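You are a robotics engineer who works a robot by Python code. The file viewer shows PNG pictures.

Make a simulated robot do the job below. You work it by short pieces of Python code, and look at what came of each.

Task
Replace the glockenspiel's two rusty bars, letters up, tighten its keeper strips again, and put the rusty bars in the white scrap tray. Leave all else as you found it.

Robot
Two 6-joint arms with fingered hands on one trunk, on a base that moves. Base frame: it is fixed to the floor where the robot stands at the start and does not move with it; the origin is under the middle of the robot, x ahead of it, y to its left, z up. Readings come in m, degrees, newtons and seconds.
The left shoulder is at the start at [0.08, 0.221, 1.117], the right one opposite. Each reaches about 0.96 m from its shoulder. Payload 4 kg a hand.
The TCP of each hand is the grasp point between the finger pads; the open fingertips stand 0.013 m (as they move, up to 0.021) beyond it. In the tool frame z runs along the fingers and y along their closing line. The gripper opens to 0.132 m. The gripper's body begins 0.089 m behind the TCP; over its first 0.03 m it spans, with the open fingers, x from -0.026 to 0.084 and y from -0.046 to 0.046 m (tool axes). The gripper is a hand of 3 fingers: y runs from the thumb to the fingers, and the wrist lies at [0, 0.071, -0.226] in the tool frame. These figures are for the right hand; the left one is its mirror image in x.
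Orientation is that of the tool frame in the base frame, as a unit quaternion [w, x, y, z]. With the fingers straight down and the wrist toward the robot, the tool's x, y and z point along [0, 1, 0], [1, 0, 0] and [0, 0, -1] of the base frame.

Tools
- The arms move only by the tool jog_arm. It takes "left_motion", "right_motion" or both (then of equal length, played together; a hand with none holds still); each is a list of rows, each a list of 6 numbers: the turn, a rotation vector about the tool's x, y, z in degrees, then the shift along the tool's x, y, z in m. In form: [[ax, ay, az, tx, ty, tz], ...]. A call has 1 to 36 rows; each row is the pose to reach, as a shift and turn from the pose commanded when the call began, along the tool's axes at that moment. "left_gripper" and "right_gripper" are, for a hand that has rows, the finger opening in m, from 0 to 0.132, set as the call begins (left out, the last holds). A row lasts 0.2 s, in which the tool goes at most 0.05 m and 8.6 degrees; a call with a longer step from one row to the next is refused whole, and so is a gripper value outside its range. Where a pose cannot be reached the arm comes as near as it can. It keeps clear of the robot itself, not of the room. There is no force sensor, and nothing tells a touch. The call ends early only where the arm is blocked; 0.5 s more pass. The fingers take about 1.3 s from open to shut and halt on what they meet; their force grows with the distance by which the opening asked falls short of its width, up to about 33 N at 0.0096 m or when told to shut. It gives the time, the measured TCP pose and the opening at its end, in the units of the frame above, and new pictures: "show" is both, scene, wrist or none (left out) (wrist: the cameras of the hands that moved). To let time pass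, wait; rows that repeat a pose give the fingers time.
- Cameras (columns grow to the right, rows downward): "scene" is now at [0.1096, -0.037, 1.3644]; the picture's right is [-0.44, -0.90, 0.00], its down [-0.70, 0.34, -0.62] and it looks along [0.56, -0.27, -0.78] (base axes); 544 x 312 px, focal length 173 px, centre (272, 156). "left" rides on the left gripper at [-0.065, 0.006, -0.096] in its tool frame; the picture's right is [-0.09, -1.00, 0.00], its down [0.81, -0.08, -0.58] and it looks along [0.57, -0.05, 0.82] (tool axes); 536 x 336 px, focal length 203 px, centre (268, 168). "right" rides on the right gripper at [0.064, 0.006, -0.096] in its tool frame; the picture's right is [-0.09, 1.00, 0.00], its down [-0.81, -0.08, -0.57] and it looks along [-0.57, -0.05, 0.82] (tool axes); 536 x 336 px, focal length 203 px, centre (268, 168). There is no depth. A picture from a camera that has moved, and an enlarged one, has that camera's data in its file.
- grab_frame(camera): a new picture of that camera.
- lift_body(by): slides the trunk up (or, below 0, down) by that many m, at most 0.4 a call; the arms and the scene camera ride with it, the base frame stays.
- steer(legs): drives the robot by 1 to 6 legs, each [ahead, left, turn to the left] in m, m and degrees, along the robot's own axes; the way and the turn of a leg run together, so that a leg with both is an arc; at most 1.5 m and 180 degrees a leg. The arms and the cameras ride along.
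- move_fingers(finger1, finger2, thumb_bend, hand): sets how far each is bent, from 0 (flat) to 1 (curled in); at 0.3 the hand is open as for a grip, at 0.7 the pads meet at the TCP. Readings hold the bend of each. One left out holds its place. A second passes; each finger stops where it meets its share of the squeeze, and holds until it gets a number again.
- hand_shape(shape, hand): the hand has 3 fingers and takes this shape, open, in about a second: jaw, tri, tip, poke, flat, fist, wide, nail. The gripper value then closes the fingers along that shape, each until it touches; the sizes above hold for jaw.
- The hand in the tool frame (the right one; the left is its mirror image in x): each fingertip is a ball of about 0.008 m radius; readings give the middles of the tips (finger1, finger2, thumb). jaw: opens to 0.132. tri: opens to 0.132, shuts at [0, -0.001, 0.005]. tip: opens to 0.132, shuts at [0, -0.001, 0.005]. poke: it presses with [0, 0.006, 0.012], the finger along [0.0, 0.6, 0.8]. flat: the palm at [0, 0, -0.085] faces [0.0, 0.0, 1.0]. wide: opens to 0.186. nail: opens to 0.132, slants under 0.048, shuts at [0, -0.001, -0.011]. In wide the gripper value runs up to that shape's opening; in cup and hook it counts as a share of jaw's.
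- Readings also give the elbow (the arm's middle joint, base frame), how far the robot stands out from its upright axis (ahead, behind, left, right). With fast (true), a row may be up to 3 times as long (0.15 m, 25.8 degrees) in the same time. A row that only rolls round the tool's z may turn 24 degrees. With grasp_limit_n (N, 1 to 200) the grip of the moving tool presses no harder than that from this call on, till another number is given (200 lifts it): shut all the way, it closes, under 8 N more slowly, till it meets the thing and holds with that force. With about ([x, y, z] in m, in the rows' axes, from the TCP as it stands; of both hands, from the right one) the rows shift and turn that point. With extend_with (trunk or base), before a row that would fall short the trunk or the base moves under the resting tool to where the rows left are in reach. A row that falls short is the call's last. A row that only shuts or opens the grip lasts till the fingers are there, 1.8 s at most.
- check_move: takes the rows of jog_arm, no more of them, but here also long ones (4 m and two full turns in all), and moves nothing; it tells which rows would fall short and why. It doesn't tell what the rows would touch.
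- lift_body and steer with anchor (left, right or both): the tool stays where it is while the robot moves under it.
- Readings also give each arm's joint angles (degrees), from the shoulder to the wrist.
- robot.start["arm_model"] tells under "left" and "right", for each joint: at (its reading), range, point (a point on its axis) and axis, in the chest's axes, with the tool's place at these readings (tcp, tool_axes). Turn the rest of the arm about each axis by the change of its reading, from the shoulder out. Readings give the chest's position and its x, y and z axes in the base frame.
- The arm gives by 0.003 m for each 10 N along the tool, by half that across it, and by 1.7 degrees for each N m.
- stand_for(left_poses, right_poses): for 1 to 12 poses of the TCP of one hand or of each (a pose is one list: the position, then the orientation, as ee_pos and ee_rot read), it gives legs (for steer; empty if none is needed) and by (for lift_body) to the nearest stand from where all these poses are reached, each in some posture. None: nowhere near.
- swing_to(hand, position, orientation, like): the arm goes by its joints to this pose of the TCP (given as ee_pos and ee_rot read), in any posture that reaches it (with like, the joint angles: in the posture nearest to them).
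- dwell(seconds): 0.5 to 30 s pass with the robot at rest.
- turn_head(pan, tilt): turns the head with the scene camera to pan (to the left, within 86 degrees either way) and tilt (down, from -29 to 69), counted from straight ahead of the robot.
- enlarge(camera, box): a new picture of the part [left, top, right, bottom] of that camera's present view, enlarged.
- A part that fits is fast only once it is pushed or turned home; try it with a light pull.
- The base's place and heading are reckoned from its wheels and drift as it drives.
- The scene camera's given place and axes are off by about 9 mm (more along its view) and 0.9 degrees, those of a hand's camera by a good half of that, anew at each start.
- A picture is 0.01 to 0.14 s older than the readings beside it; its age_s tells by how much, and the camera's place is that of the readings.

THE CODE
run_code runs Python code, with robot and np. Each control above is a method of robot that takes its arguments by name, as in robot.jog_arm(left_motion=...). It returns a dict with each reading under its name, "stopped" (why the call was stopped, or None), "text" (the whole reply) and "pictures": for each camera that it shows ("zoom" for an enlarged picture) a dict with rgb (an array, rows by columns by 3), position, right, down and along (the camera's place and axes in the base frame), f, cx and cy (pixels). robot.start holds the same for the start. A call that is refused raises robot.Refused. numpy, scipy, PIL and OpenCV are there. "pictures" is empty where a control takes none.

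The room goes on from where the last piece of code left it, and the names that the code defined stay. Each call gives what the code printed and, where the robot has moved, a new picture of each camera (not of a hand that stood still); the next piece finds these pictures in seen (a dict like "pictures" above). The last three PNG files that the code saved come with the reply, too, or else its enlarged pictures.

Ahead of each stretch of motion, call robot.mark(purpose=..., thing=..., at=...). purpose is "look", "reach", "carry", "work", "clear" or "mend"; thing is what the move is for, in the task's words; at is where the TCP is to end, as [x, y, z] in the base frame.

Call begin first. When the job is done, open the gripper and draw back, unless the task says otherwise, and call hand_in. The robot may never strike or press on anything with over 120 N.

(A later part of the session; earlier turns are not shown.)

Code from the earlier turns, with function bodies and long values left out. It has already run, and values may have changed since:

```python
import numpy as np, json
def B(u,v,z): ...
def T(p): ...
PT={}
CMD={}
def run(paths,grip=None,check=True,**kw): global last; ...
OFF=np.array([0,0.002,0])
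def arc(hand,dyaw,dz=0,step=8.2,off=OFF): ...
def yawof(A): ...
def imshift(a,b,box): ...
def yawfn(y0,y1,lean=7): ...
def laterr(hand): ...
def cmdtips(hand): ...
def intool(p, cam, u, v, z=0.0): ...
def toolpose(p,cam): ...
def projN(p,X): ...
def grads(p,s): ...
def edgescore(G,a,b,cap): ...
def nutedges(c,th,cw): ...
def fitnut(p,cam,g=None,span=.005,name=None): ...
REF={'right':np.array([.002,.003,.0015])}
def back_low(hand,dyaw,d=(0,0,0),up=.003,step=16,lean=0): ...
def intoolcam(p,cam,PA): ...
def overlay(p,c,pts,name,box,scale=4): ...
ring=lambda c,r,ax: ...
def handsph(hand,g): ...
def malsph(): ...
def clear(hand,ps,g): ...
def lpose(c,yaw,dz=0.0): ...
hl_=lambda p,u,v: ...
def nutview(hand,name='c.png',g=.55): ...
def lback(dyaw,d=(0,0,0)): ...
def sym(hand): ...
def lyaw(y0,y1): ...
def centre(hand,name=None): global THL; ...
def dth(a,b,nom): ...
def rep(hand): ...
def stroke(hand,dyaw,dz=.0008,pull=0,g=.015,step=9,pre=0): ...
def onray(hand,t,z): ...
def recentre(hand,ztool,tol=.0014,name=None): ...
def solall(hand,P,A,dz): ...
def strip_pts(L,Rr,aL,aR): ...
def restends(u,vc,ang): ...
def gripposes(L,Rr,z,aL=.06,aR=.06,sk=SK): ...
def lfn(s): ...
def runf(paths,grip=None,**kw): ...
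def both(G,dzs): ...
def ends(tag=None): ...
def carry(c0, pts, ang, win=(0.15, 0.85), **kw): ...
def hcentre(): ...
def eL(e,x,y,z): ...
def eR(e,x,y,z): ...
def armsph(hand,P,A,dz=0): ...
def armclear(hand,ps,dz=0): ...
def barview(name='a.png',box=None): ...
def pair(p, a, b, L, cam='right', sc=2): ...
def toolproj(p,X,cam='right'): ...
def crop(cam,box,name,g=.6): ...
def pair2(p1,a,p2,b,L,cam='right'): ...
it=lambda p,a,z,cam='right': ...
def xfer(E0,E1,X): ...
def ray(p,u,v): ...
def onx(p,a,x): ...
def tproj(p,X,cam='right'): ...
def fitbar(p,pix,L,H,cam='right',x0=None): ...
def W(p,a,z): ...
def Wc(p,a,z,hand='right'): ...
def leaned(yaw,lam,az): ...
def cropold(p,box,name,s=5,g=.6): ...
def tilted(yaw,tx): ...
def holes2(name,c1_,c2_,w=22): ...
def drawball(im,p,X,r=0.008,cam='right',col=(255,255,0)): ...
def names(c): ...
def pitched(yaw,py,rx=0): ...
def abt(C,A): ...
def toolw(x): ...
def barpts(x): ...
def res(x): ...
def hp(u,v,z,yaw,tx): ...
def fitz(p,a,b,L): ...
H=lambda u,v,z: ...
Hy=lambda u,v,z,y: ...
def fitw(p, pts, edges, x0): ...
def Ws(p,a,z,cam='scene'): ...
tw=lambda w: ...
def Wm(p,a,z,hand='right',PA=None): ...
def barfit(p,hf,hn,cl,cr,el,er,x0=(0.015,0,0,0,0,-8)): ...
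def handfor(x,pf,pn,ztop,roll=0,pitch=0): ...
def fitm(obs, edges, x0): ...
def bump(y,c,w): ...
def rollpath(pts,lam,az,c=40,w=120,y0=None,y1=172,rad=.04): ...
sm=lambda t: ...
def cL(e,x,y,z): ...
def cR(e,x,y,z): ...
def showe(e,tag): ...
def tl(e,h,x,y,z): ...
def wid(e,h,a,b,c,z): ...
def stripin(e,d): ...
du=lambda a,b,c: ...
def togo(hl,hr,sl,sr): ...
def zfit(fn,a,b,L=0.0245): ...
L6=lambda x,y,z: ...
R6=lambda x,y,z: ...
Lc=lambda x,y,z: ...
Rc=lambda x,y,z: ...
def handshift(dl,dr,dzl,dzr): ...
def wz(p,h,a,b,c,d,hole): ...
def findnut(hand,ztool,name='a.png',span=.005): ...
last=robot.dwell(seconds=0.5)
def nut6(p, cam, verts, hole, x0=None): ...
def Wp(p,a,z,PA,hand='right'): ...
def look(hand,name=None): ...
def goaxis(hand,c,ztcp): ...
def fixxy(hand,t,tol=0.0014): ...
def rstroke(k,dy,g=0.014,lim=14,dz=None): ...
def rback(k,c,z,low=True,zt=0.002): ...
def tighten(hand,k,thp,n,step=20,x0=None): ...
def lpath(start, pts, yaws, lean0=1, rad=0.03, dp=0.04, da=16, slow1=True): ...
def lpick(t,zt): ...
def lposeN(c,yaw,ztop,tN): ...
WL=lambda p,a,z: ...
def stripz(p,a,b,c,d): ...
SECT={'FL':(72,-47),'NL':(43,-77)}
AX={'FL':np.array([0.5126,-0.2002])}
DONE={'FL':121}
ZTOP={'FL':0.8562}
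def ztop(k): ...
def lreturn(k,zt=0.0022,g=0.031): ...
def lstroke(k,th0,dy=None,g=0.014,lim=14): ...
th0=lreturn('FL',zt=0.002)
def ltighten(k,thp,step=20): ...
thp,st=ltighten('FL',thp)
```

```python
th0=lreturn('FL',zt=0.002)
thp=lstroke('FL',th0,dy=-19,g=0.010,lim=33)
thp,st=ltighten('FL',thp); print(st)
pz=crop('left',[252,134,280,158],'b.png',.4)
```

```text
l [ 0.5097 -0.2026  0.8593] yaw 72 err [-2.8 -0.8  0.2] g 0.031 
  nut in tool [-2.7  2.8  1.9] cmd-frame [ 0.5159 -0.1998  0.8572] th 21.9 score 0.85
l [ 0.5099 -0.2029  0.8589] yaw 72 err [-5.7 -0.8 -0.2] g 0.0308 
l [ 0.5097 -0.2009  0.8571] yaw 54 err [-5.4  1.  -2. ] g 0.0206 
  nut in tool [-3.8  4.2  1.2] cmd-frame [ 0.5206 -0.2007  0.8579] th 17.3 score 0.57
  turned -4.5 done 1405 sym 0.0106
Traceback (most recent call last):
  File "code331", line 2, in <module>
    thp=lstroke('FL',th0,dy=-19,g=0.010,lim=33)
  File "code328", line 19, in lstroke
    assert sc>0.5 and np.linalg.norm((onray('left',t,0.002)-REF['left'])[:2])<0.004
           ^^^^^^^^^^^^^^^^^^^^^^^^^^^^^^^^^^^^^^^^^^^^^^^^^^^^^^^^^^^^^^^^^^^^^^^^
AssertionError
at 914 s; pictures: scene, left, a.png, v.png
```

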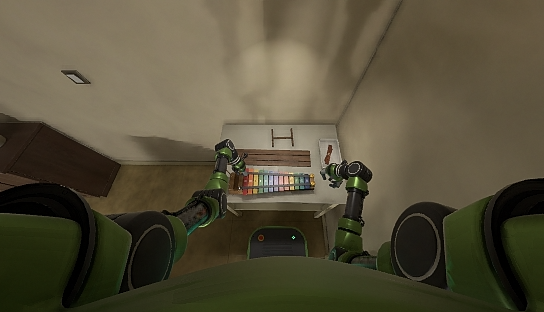

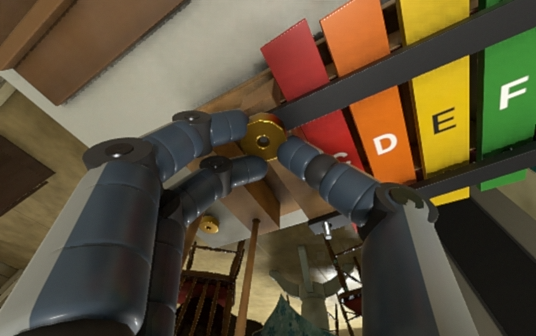

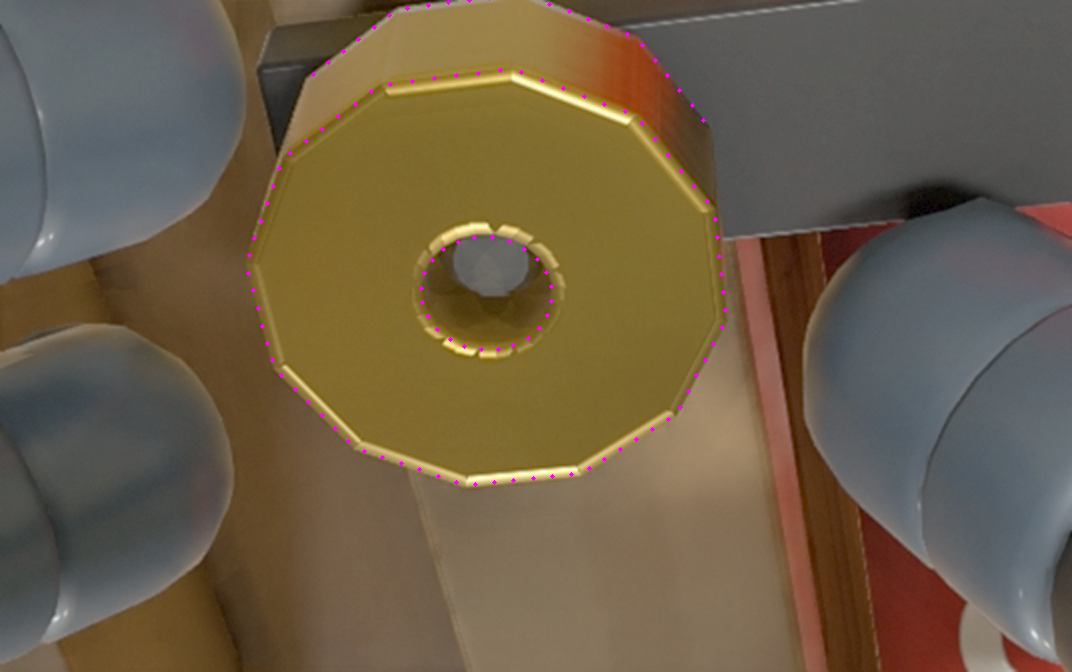

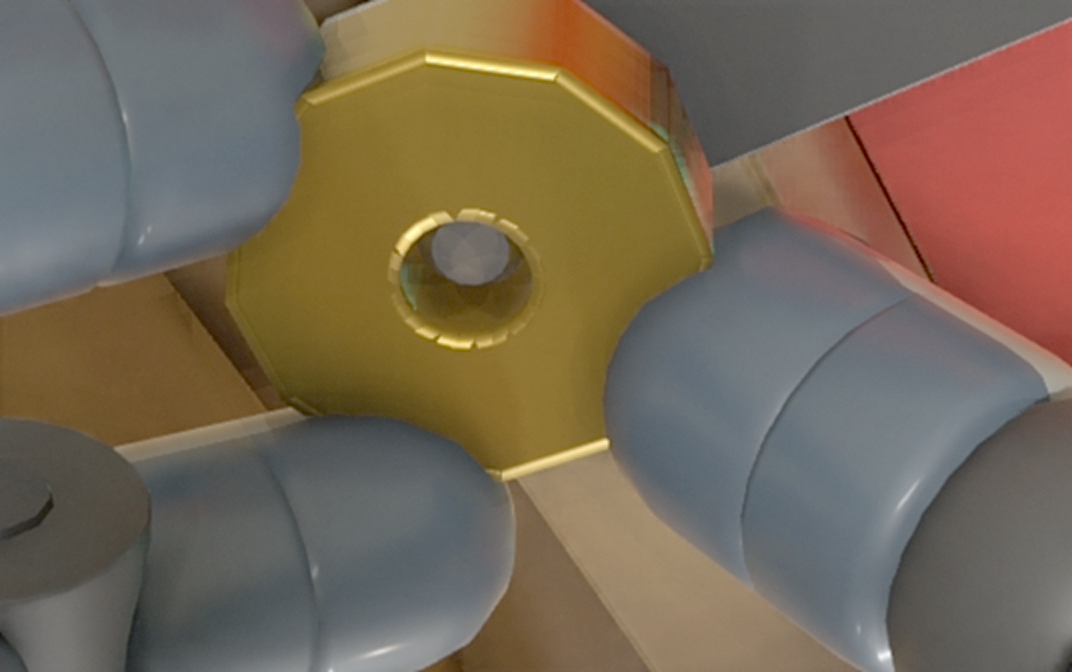

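```python
robot.mark(purpose='mend',thing='thumb nut of the far keeper strip, left end',at=B(0.513,-0.2,0.86).tolist())
AX['FL']=np.array([0.5130,-0.1998]); P,A=CMD['left']
Pn=B(*AX['FL'],0)-A@OFF; Pn[2]=0.8598
r=run({'left':[(Pn+[0,0,0.001],A),(Pn+[0,0,0.001],A),(Pn,A)]},{'left':0.031})
t,th0,sc=look('left','a.png')
```

```text
l [ 0.5119 -0.2014  0.8589] yaw 53 err [ 0.1  0.  -0.9] g 0.0276 
  nut in tool [-3.1  3.9  1.6] cmd-frame [ 0.5166 -0.2001  0.8582] th 16.6 score 0.77
at 915 s; pictures: scene, left, v.png, a.png
```

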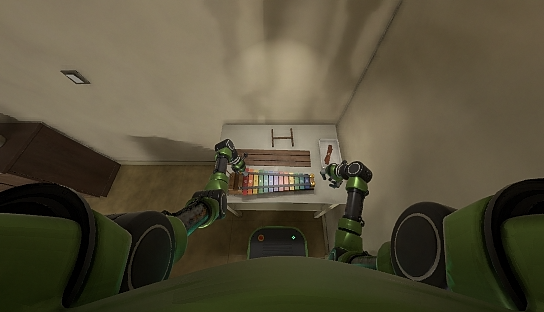

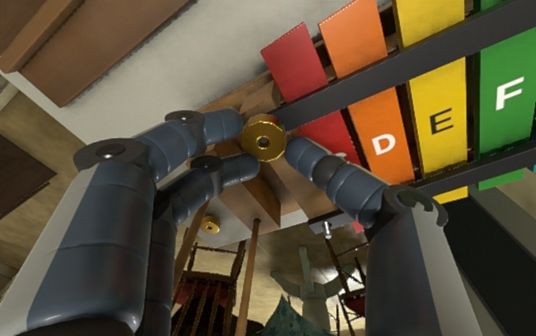

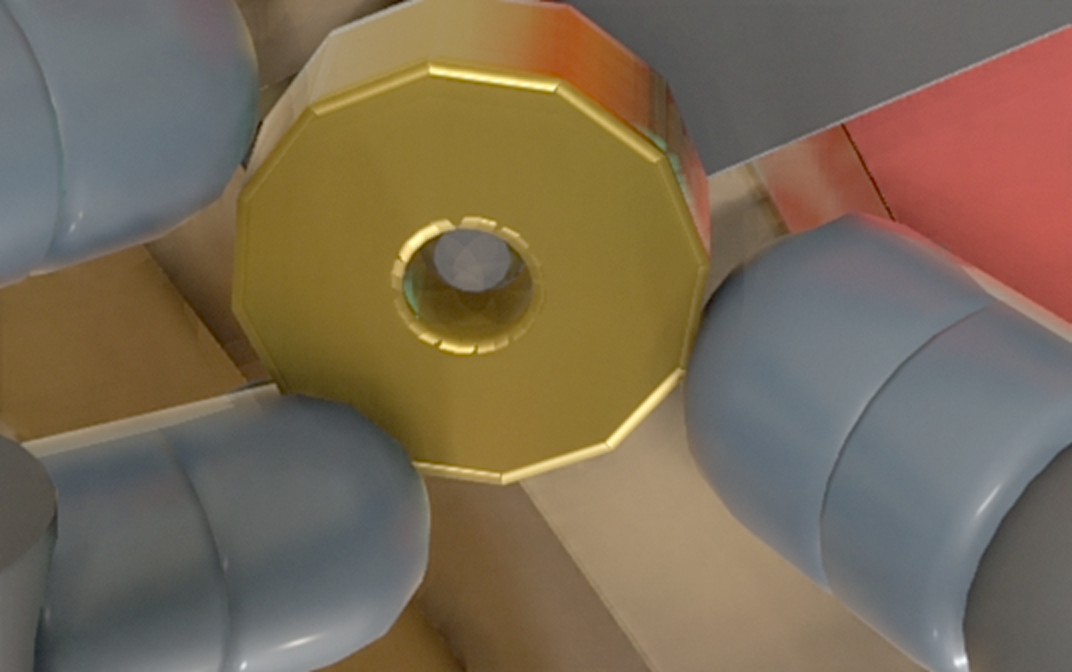

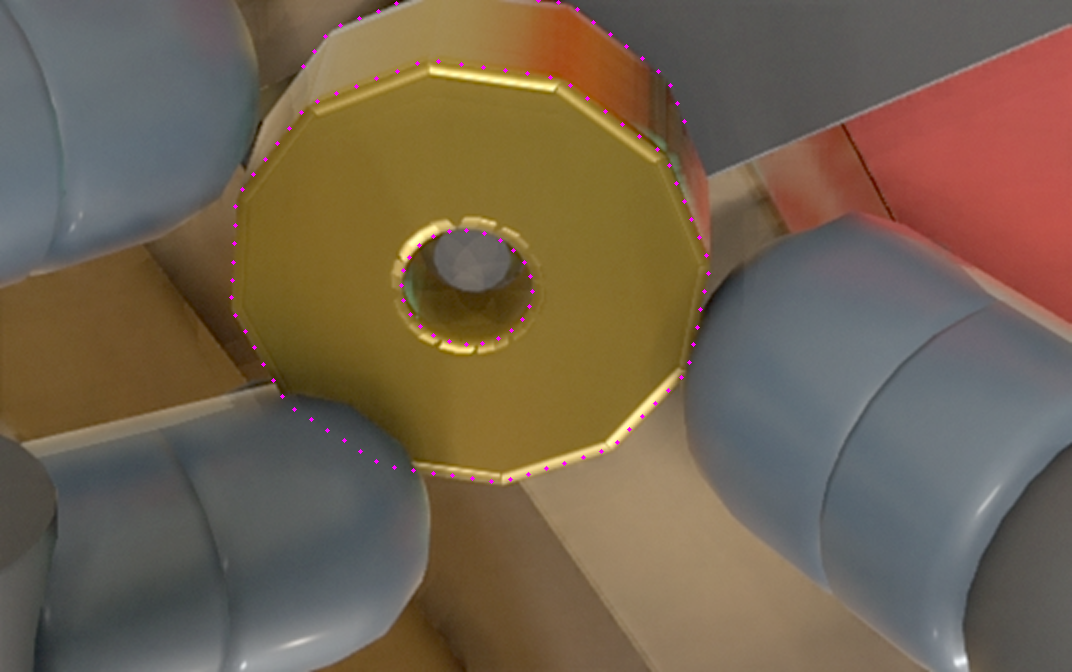

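```python
print(last['left_fingertips'],last['left_bend'],last['left_grip_width'])
pS5=crop('scene',[205,155,265,200],'a.png')
pf=crop('left',[0,0,536,336],'b.png')
```

```text
[[-0.0119, 0.022, 0.0048], [0.0122, 0.012, 0.0014], [0.0, -0.0179, 0.001]] [0.61, 0.69, 0.62] 0.0276
at 915 s; pictures: a.png, b.png
```

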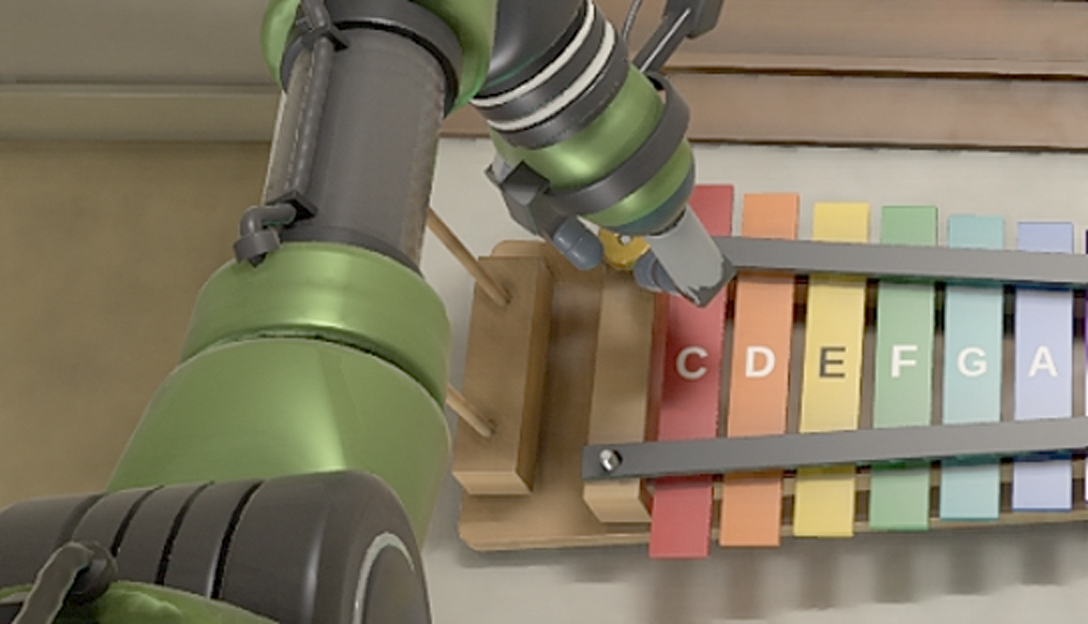

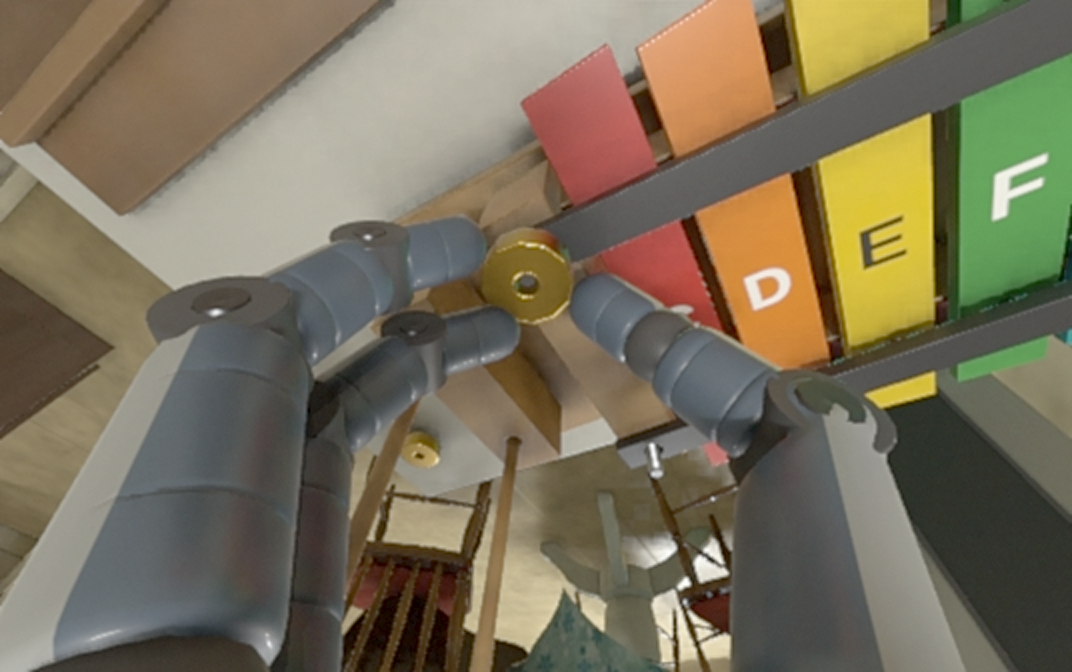

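```python
for m in ('mal1','mal2'): PT[m]=PT[m]+du(0.003,0,0)
AX['FL']=np.array([0.5162,-0.2001]); P,A=CMD['left']
Pn=B(*AX['FL'],0)-A@OFF; Pn[2]=0.8603
print(clear('left',[(Pn,A)],.035))
r=run({'left':[(P,A),(Pn,A),(Pn,A)]},{'left':0.035})
print(last['left_fingertips'])
t,th0,sc=look('left','a.png')
```

```text
[0.0265]
l [ 0.5169 -0.2018  0.8582] yaw 53 err [ 1.9 -0.1 -2.1] g 0.0354 
[[-0.0125, 0.026, 0.0045], [0.0122, 0.0251, 0.0054], [-0.0006, -0.0258, 0.0041]]
  nut in tool [0.3 2.  2.2] cmd-frame [ 0.5159 -0.1997  0.8583] th 17.0 score 0.90
at 916 s; pictures: scene, left, v.png, a.png
```

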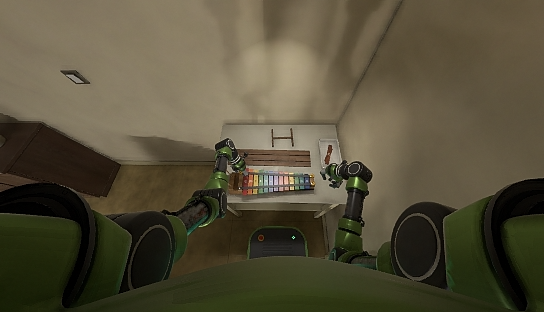

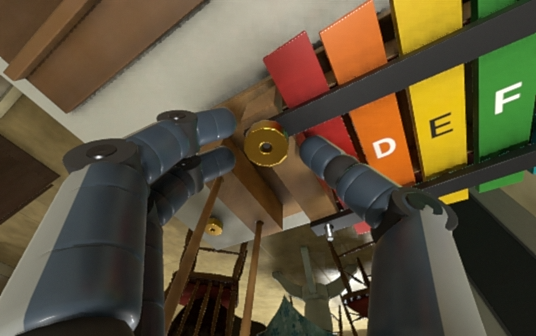

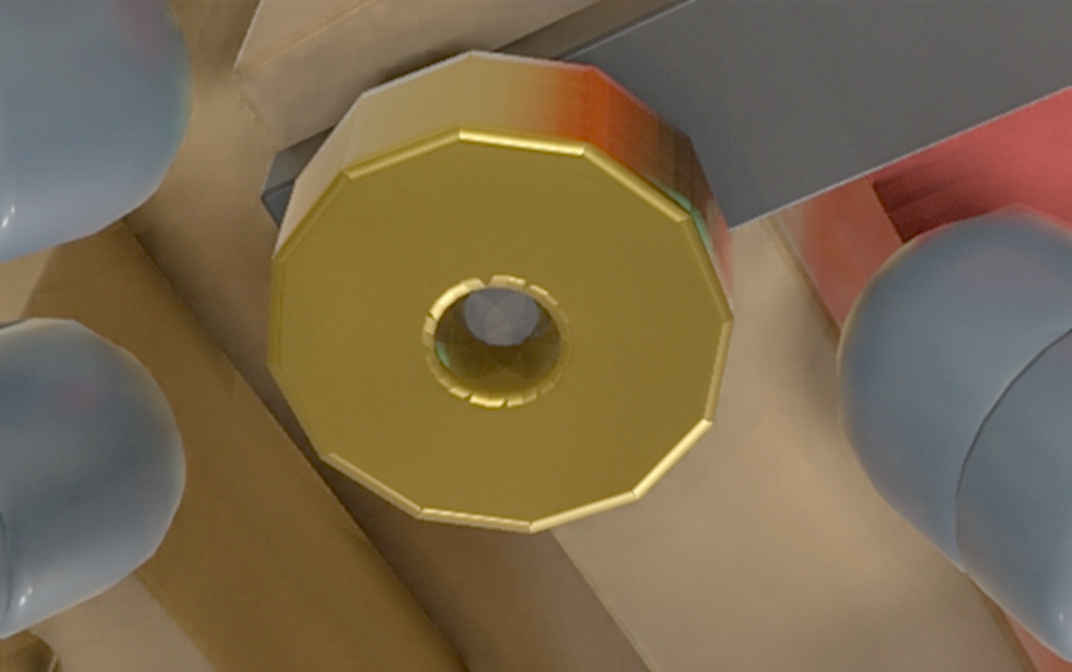

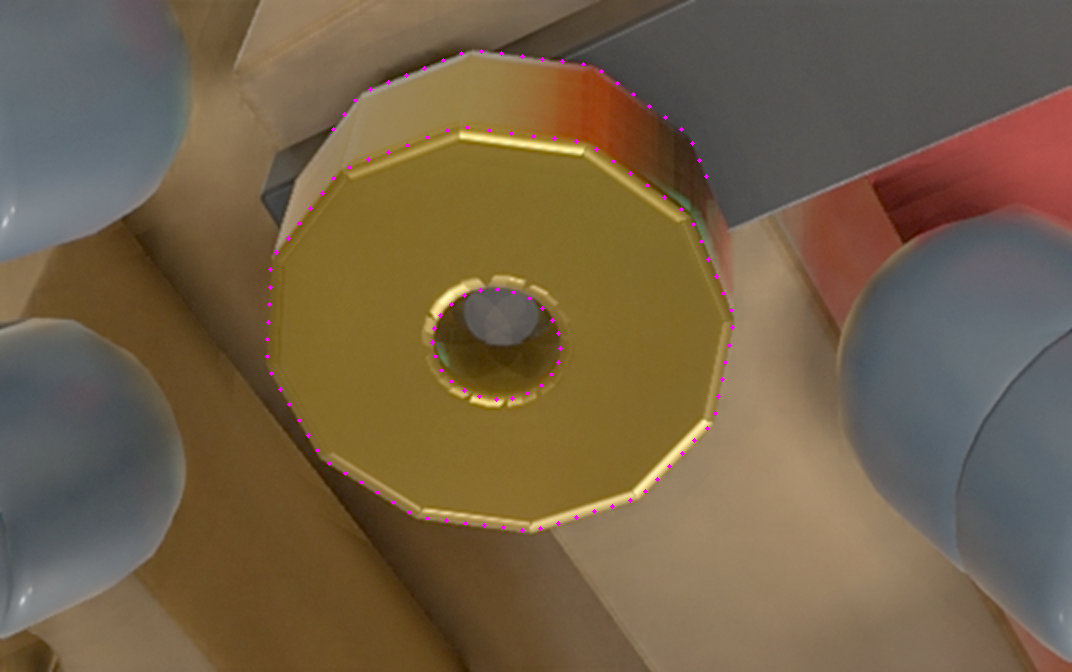

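```python
robot.mark(purpose='work',thing='thumb nut of the far keeper strip, left end',at=CMD['left'][0].tolist())
ps=[CMD['left']]+arc('left',-17,0,8.5)
run({'left':ps},{'left':0.011},grasp_limit_n=30)
t,thp,sc=look('left','a.png'); m=dth(th0,thp,-8); DONE['FL']-=m; print('turned %.1f done %.0f sym %.4f'%(m,DONE['FL'],sym('left')))
if m<-5 and np.linalg.norm((onray('left',t,0.002)-REF['left'])[:2])<0.0035:
    thp,st=ltighten('FL',thp,step=16); print(st)
pz=crop('left',[252,134,280,158],'b.png',.4)
```

```text
l [ 0.515  -0.2016  0.8587] yaw 36 err [ 0.4 -0.3 -1.6] g 0.0211 
  nut in tool [-0.9  3.   1.2] cmd-frame [ 0.5175 -0.2002  0.8592] th 4.4 score 0.68
turned -12.5 done 1418 sym 0.0039
l [ 0.5137 -0.2002  0.8581] yaw 20 err [-0.6  0.6 -2.2] g 0.021 
  nut in tool [-1.4  3.1  0.8] cmd-frame [ 0.5177 -0.201   0.8596] th 17.2 score 0.68
  nut turned -17.2 done 1435 sym 0.0039
l [ 0.515  -0.1998  0.8577] yaw 4 err [ 0.8  0.5 -2.6] g 0.0209 
  nut in tool [-1.5  3.   1. ] cmd-frame [ 0.5173 -0.2015  0.8593] th 2.0 score 0.66
  nut turned -15.2 done 1450 sym 0.0039
l [ 0.5167 -0.1989  0.8577] yaw -12 err [ 2.5  0.7 -2.6] g 0.0206 
  nut in tool [-1.2  2.9  2.1] cmd-frame [ 0.517  -0.2014  0.8583] th 18.8 score 0.68
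  nut turned -13.2 done 1463 sym 0.0039
l [ 0.5156 -0.1987  0.8578] yaw -28 err [ 1.2  0.5 -2.5] g 0.0205 
  nut in tool [-1.5  2.9  2. ] cmd-frame [ 0.5164 -0.2018  0.8584] th 3.9 score 0.71
  nut turned -14.9 done 1478 sym 0.0039
l [ 0.5181 -0.1978  0.8588] yaw -44 err [ 3.4  0.9 -1.5] g 0.0205 
  nut in tool [-1.6  2.7  2.1] cmd-frame [ 0.5157 -0.2017  0.8583] th 18.5 score 0.73
  nut turned -15.4 done 1494 sym 0.0045
False
at 922 s; pictures: scene, left, v.png, a.png, b.png
```

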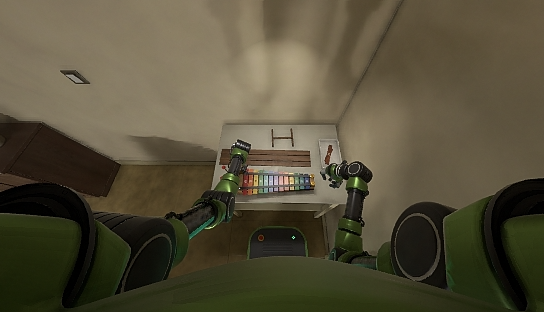

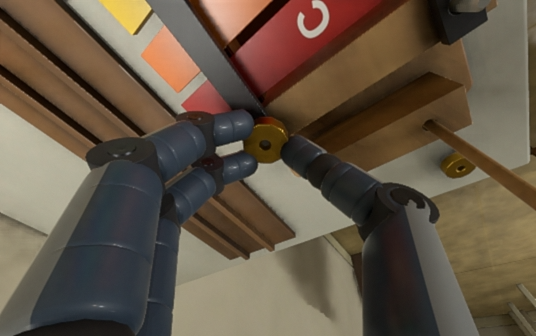

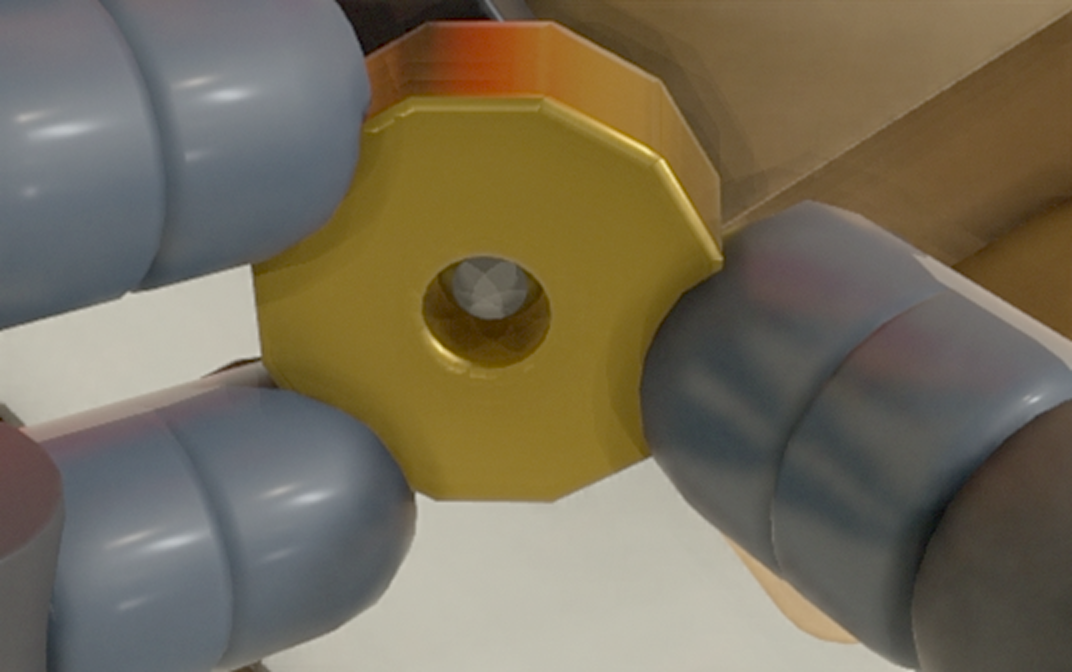

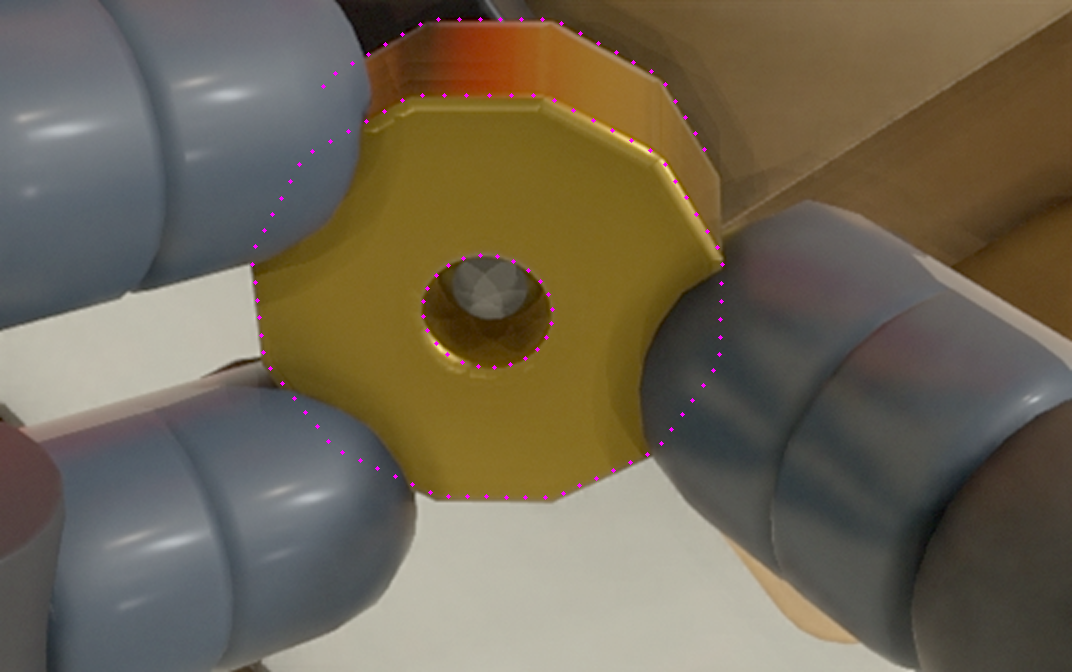

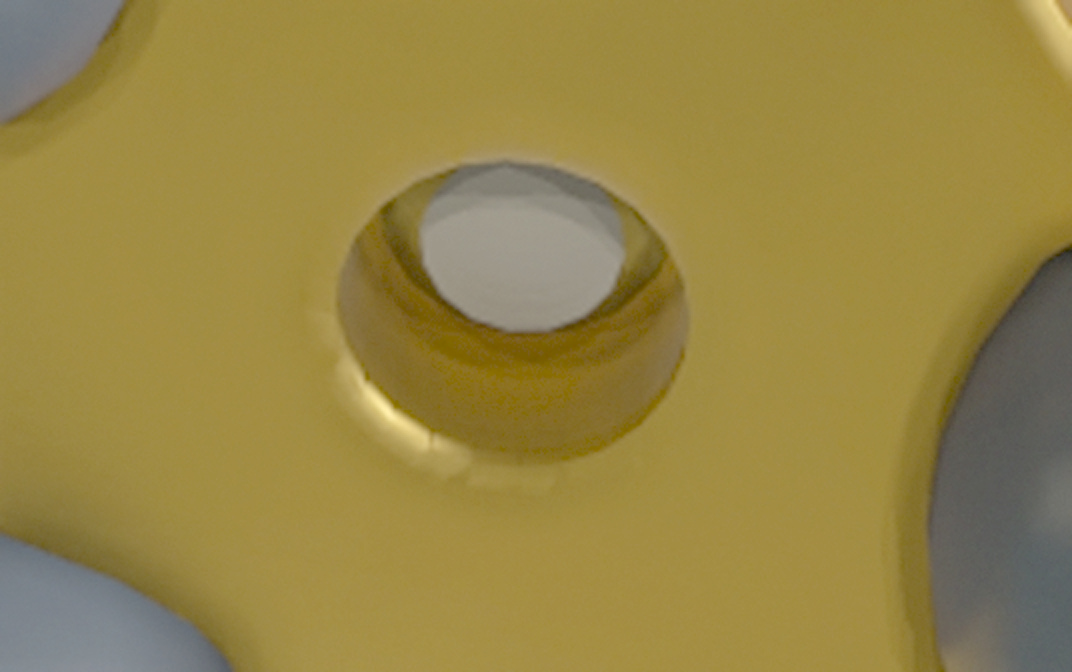

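```python
SECT['FL']=(30,-47); AX['FL']=np.array([0.5160,-0.2003]); ZTOP['FL']=0.8580
th0=lreturn('FL',zt=0.0022,g=0.034)
ps=[CMD['left']]+arc('left',-17,0,8.5)
run({'left':ps},{'left':0.011},grasp_limit_n=30)
t,thp,sc=look('left','a.png'); m=dth(th0,thp,-8); DONE['FL']-=m; print('turned %.1f done %.0f sym %.4f'%(m,DONE['FL'],sym('left')))
if m<-5 and np.linalg.norm((onray('left',t,0.002)-REF['left'])[:2])<0.0035:
    thp,st=ltighten('FL',thp,step=15); print(st)
pz=crop('left',[252,134,280,158],'b.png',.4)
```

```text
l [ 0.515  -0.203   0.8611] yaw 30 err [ 0.7 -1.7  0.9] g 0.0337 
  nut in tool [0.2 2.5 3.2] cmd-frame [ 0.5164 -0.1996  0.8572] th 18.9 score 0.88
l [ 0.515  -0.2008  0.8606] yaw 13 err [ 0.9 -0.   0.4] g 0.0181 
  nut in tool [0.2 3.4 2.9] cmd-frame [ 0.5174 -0.1997  0.8575] th 5.2 score 0.63
turned -13.7 done 1507 sym -0.0004
l [ 0.5145 -0.2002  0.8609] yaw -2 err [0.5 0.1 0.7] g 0.0181 
  nut in tool [0.5 3.3 4.2] cmd-frame [ 0.5175 -0.1997  0.8562] th 24.1 score 0.63
  nut turned -11.1 done 1518 sym -0.0004
l [ 0.5143 -0.1997  0.8588] yaw -16 err [ 0.2 -0.  -1.4] g 0.0179 
  nut in tool [0.2 3.3 4. ] cmd-frame [ 0.5176 -0.2004  0.8564] th 13.1 score 0.64
  nut turned -11.0 done 1529 sym 0.0035
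l [ 0.5156 -0.1975  0.8619] yaw -32 err [1.3 1.7 1.7] g 0.017 
  nut in tool [-2.4  3.3  4.7] cmd-frame [ 0.5161 -0.2029  0.8555] th 8.7 score 0.62
  nut turned -4.4 done 1534 sym 0.0068
True
at 930 s; pictures: scene, left, v.png, a.png, b.png
```

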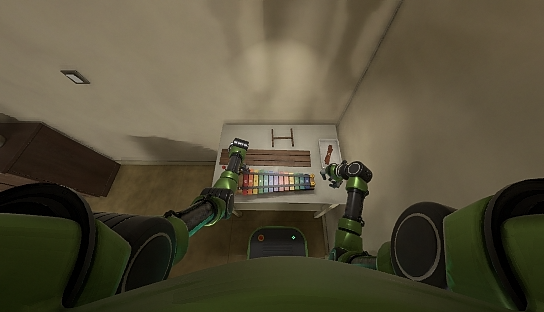

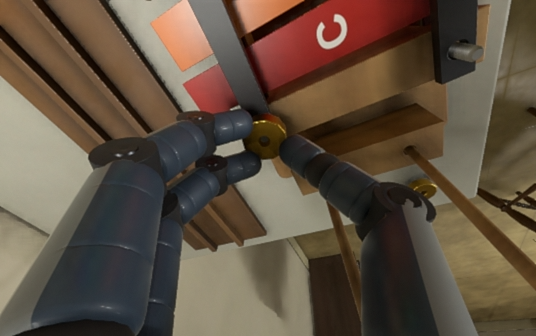

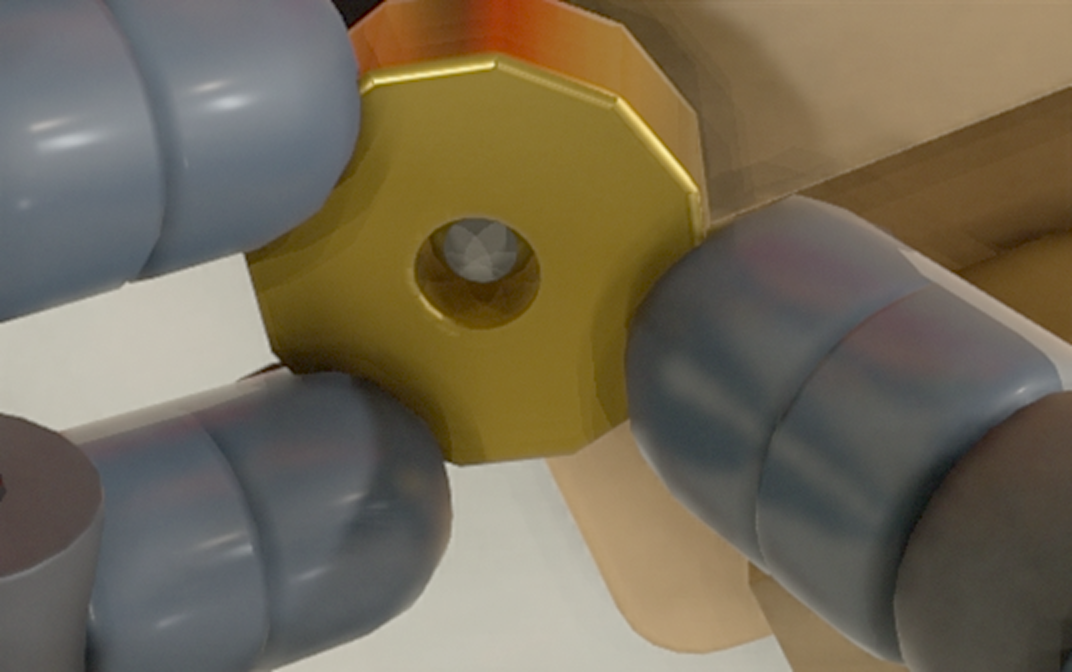

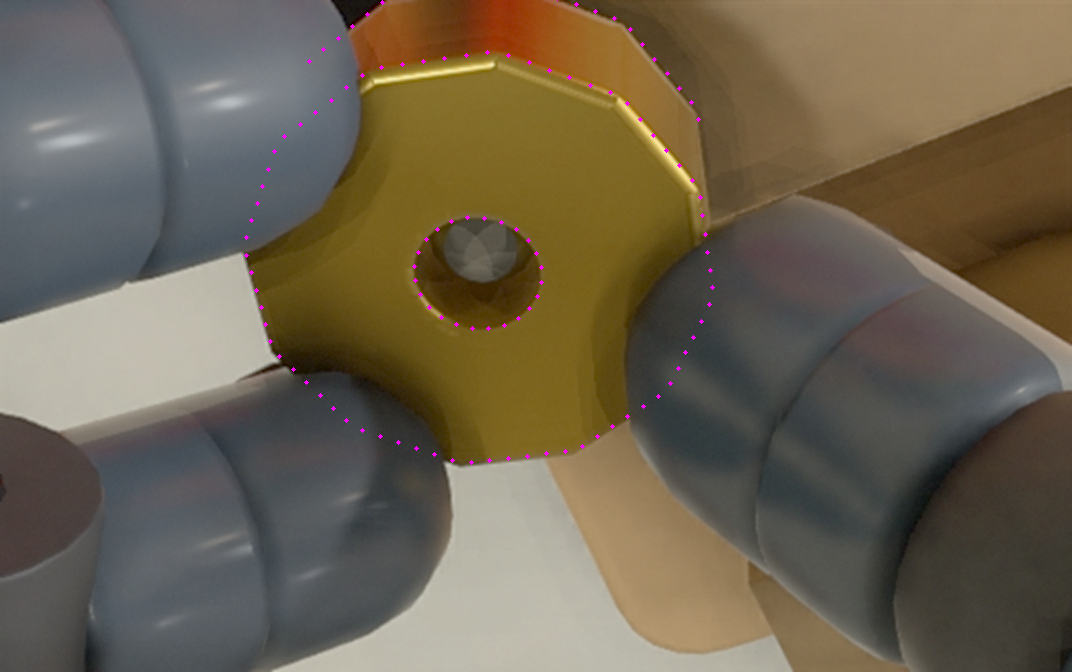

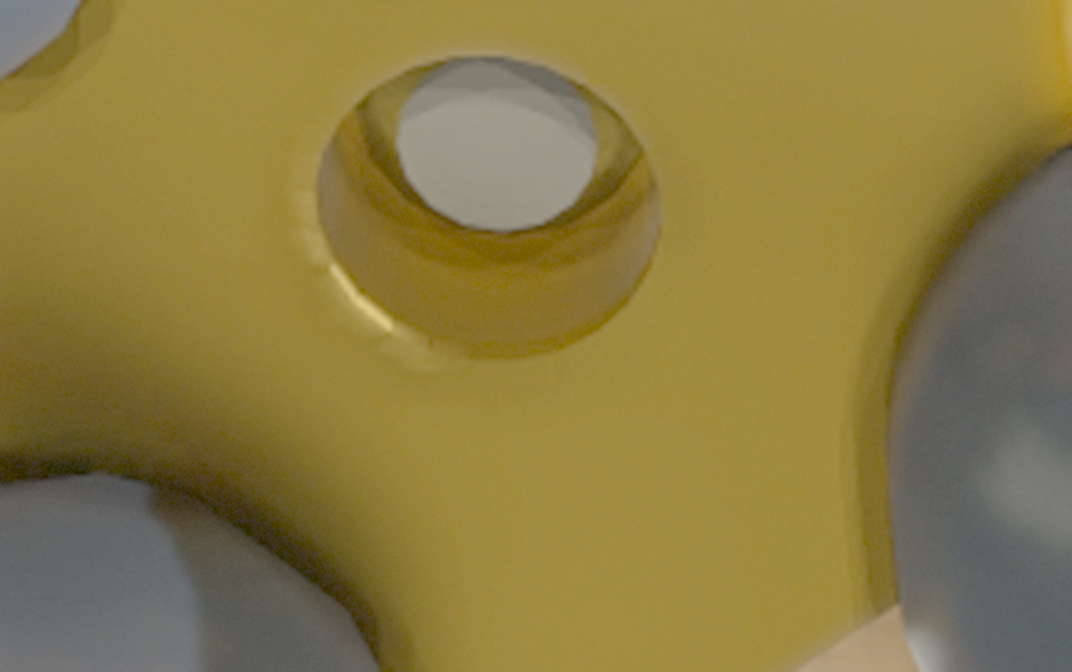

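```python
SECT['FL']=(20,-47); AX['FL']=np.array([0.5164,-0.2000]); ZTOP['FL']=0.8572
th0=lreturn('FL',zt=0.0008,g=0.034)
ps=[CMD['left']]+arc('left',-17,0,8.5)
run({'left':ps},{'left':0.011},grasp_limit_n=30)
t,thp,sc=look('left','a.png'); m=dth(th0,thp,-8); DONE['FL']-=m; print('turned %.1f done %.0f sym %.4f'%(m,DONE['FL'],sym('left')))
if m<-5 and np.linalg.norm((onray('left',t,0.001)-REF['left'])[:2])<0.0035:
    thp,st=ltighten('FL',thp,step=15); print(st)
pz=crop('left',[252,134,280,158],'b.png',.4)
```

```text
l [ 0.5169 -0.2016  0.8589] yaw 20 err [ 2.4 -0.9  0.9] g 0.0344 
  nut in tool [0.9 1.5 0.6] cmd-frame [ 0.5156 -0.1993  0.8575] th 10.0 score 0.86
l [ 0.5163 -0.2011  0.8577] yaw 3 err [ 1.9 -1.  -0.3] g 0.0189 
  nut in tool [-0.4  2.1  0.7] cmd-frame [ 0.5165 -0.2004  0.8574] th 7.6 score 0.69
turned -2.4 done 1536 sym 0.0021
at 934 s; pictures: scene, left, v.png, a.png, b.png
```

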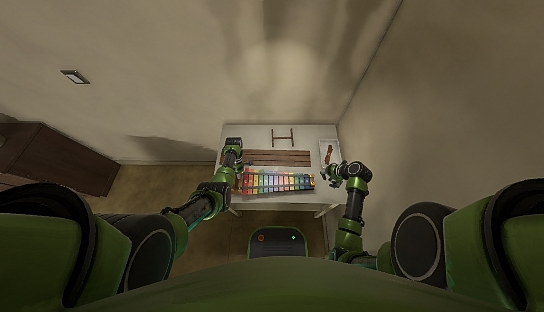

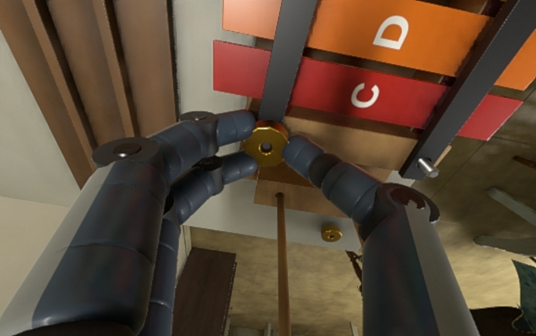

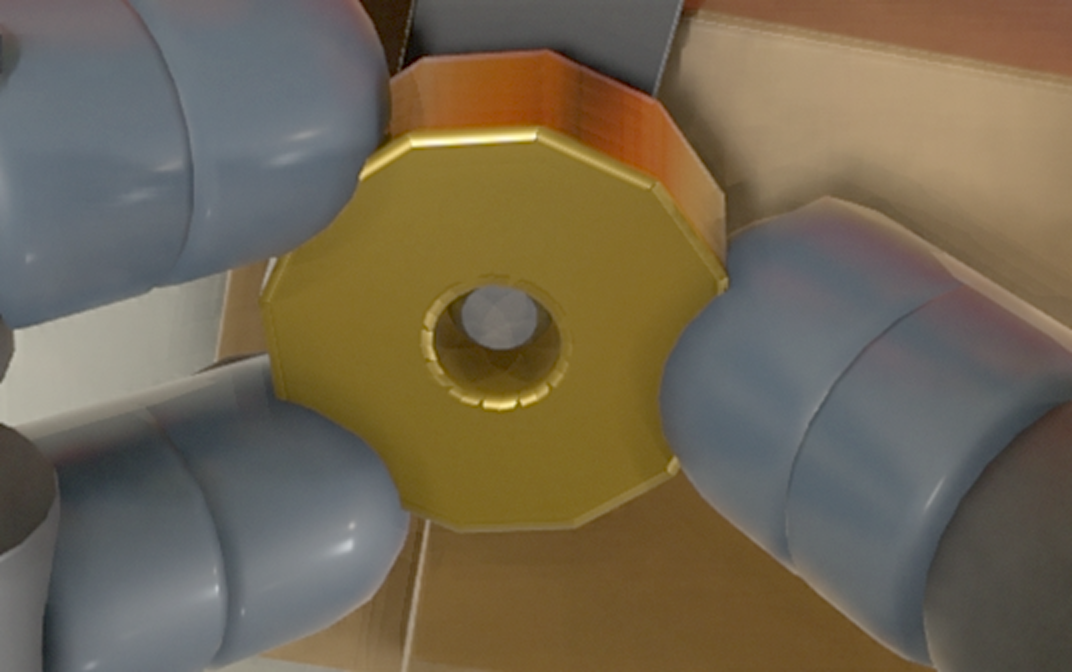

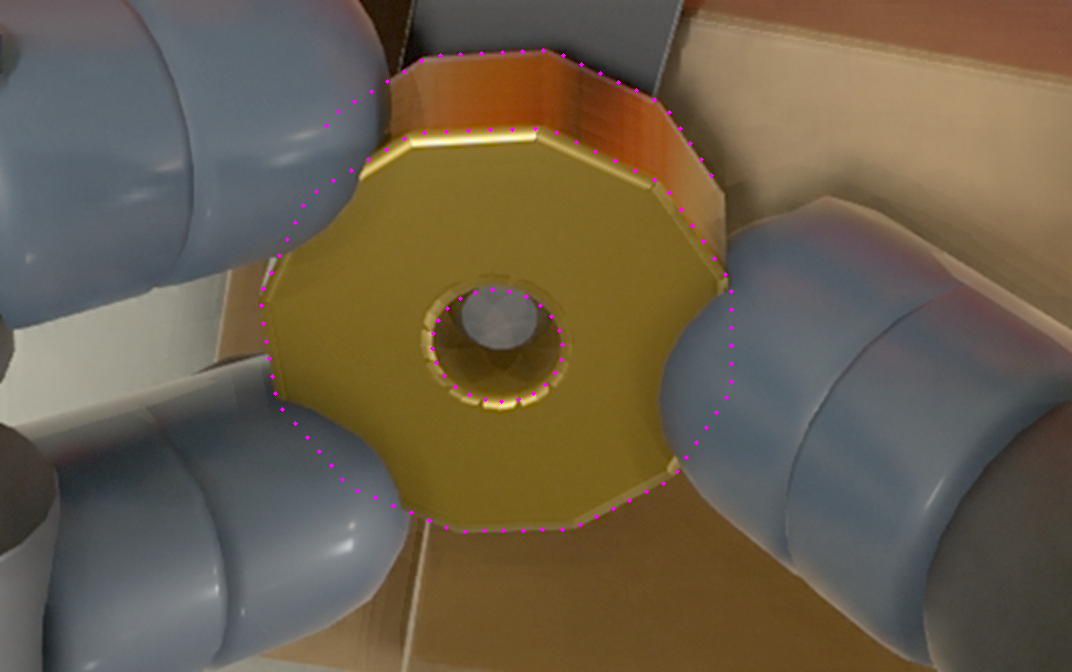

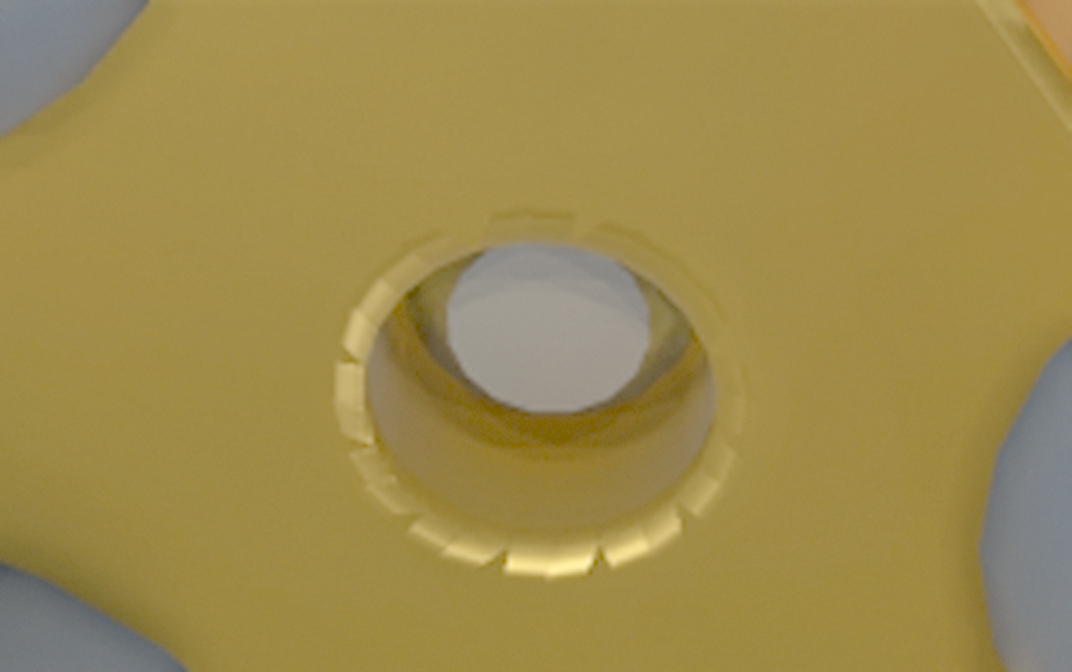

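```python
run({'left':arc('left',-15,0,7.5)}); t,th1,sc=look('left','a.png'); m=dth(thp,th1,-7); thp=th1; DONE['FL']-=m
print('turned %.1f done %.0f sym %.4f'%(m,DONE['FL'],sym('left')))
```

```text
l [ 0.5156 -0.199   0.8578] yaw -12 err [ 1.1  0.6 -0.2] g 0.0191 
  nut in tool [-0.5  2.6  1.6] cmd-frame [ 0.517  -0.2006  0.8565] th 6.5 score 0.66
turned -1.1 done 1537 sym 0.0035
at 935 s; pictures: scene, left, v.png, a.png
```

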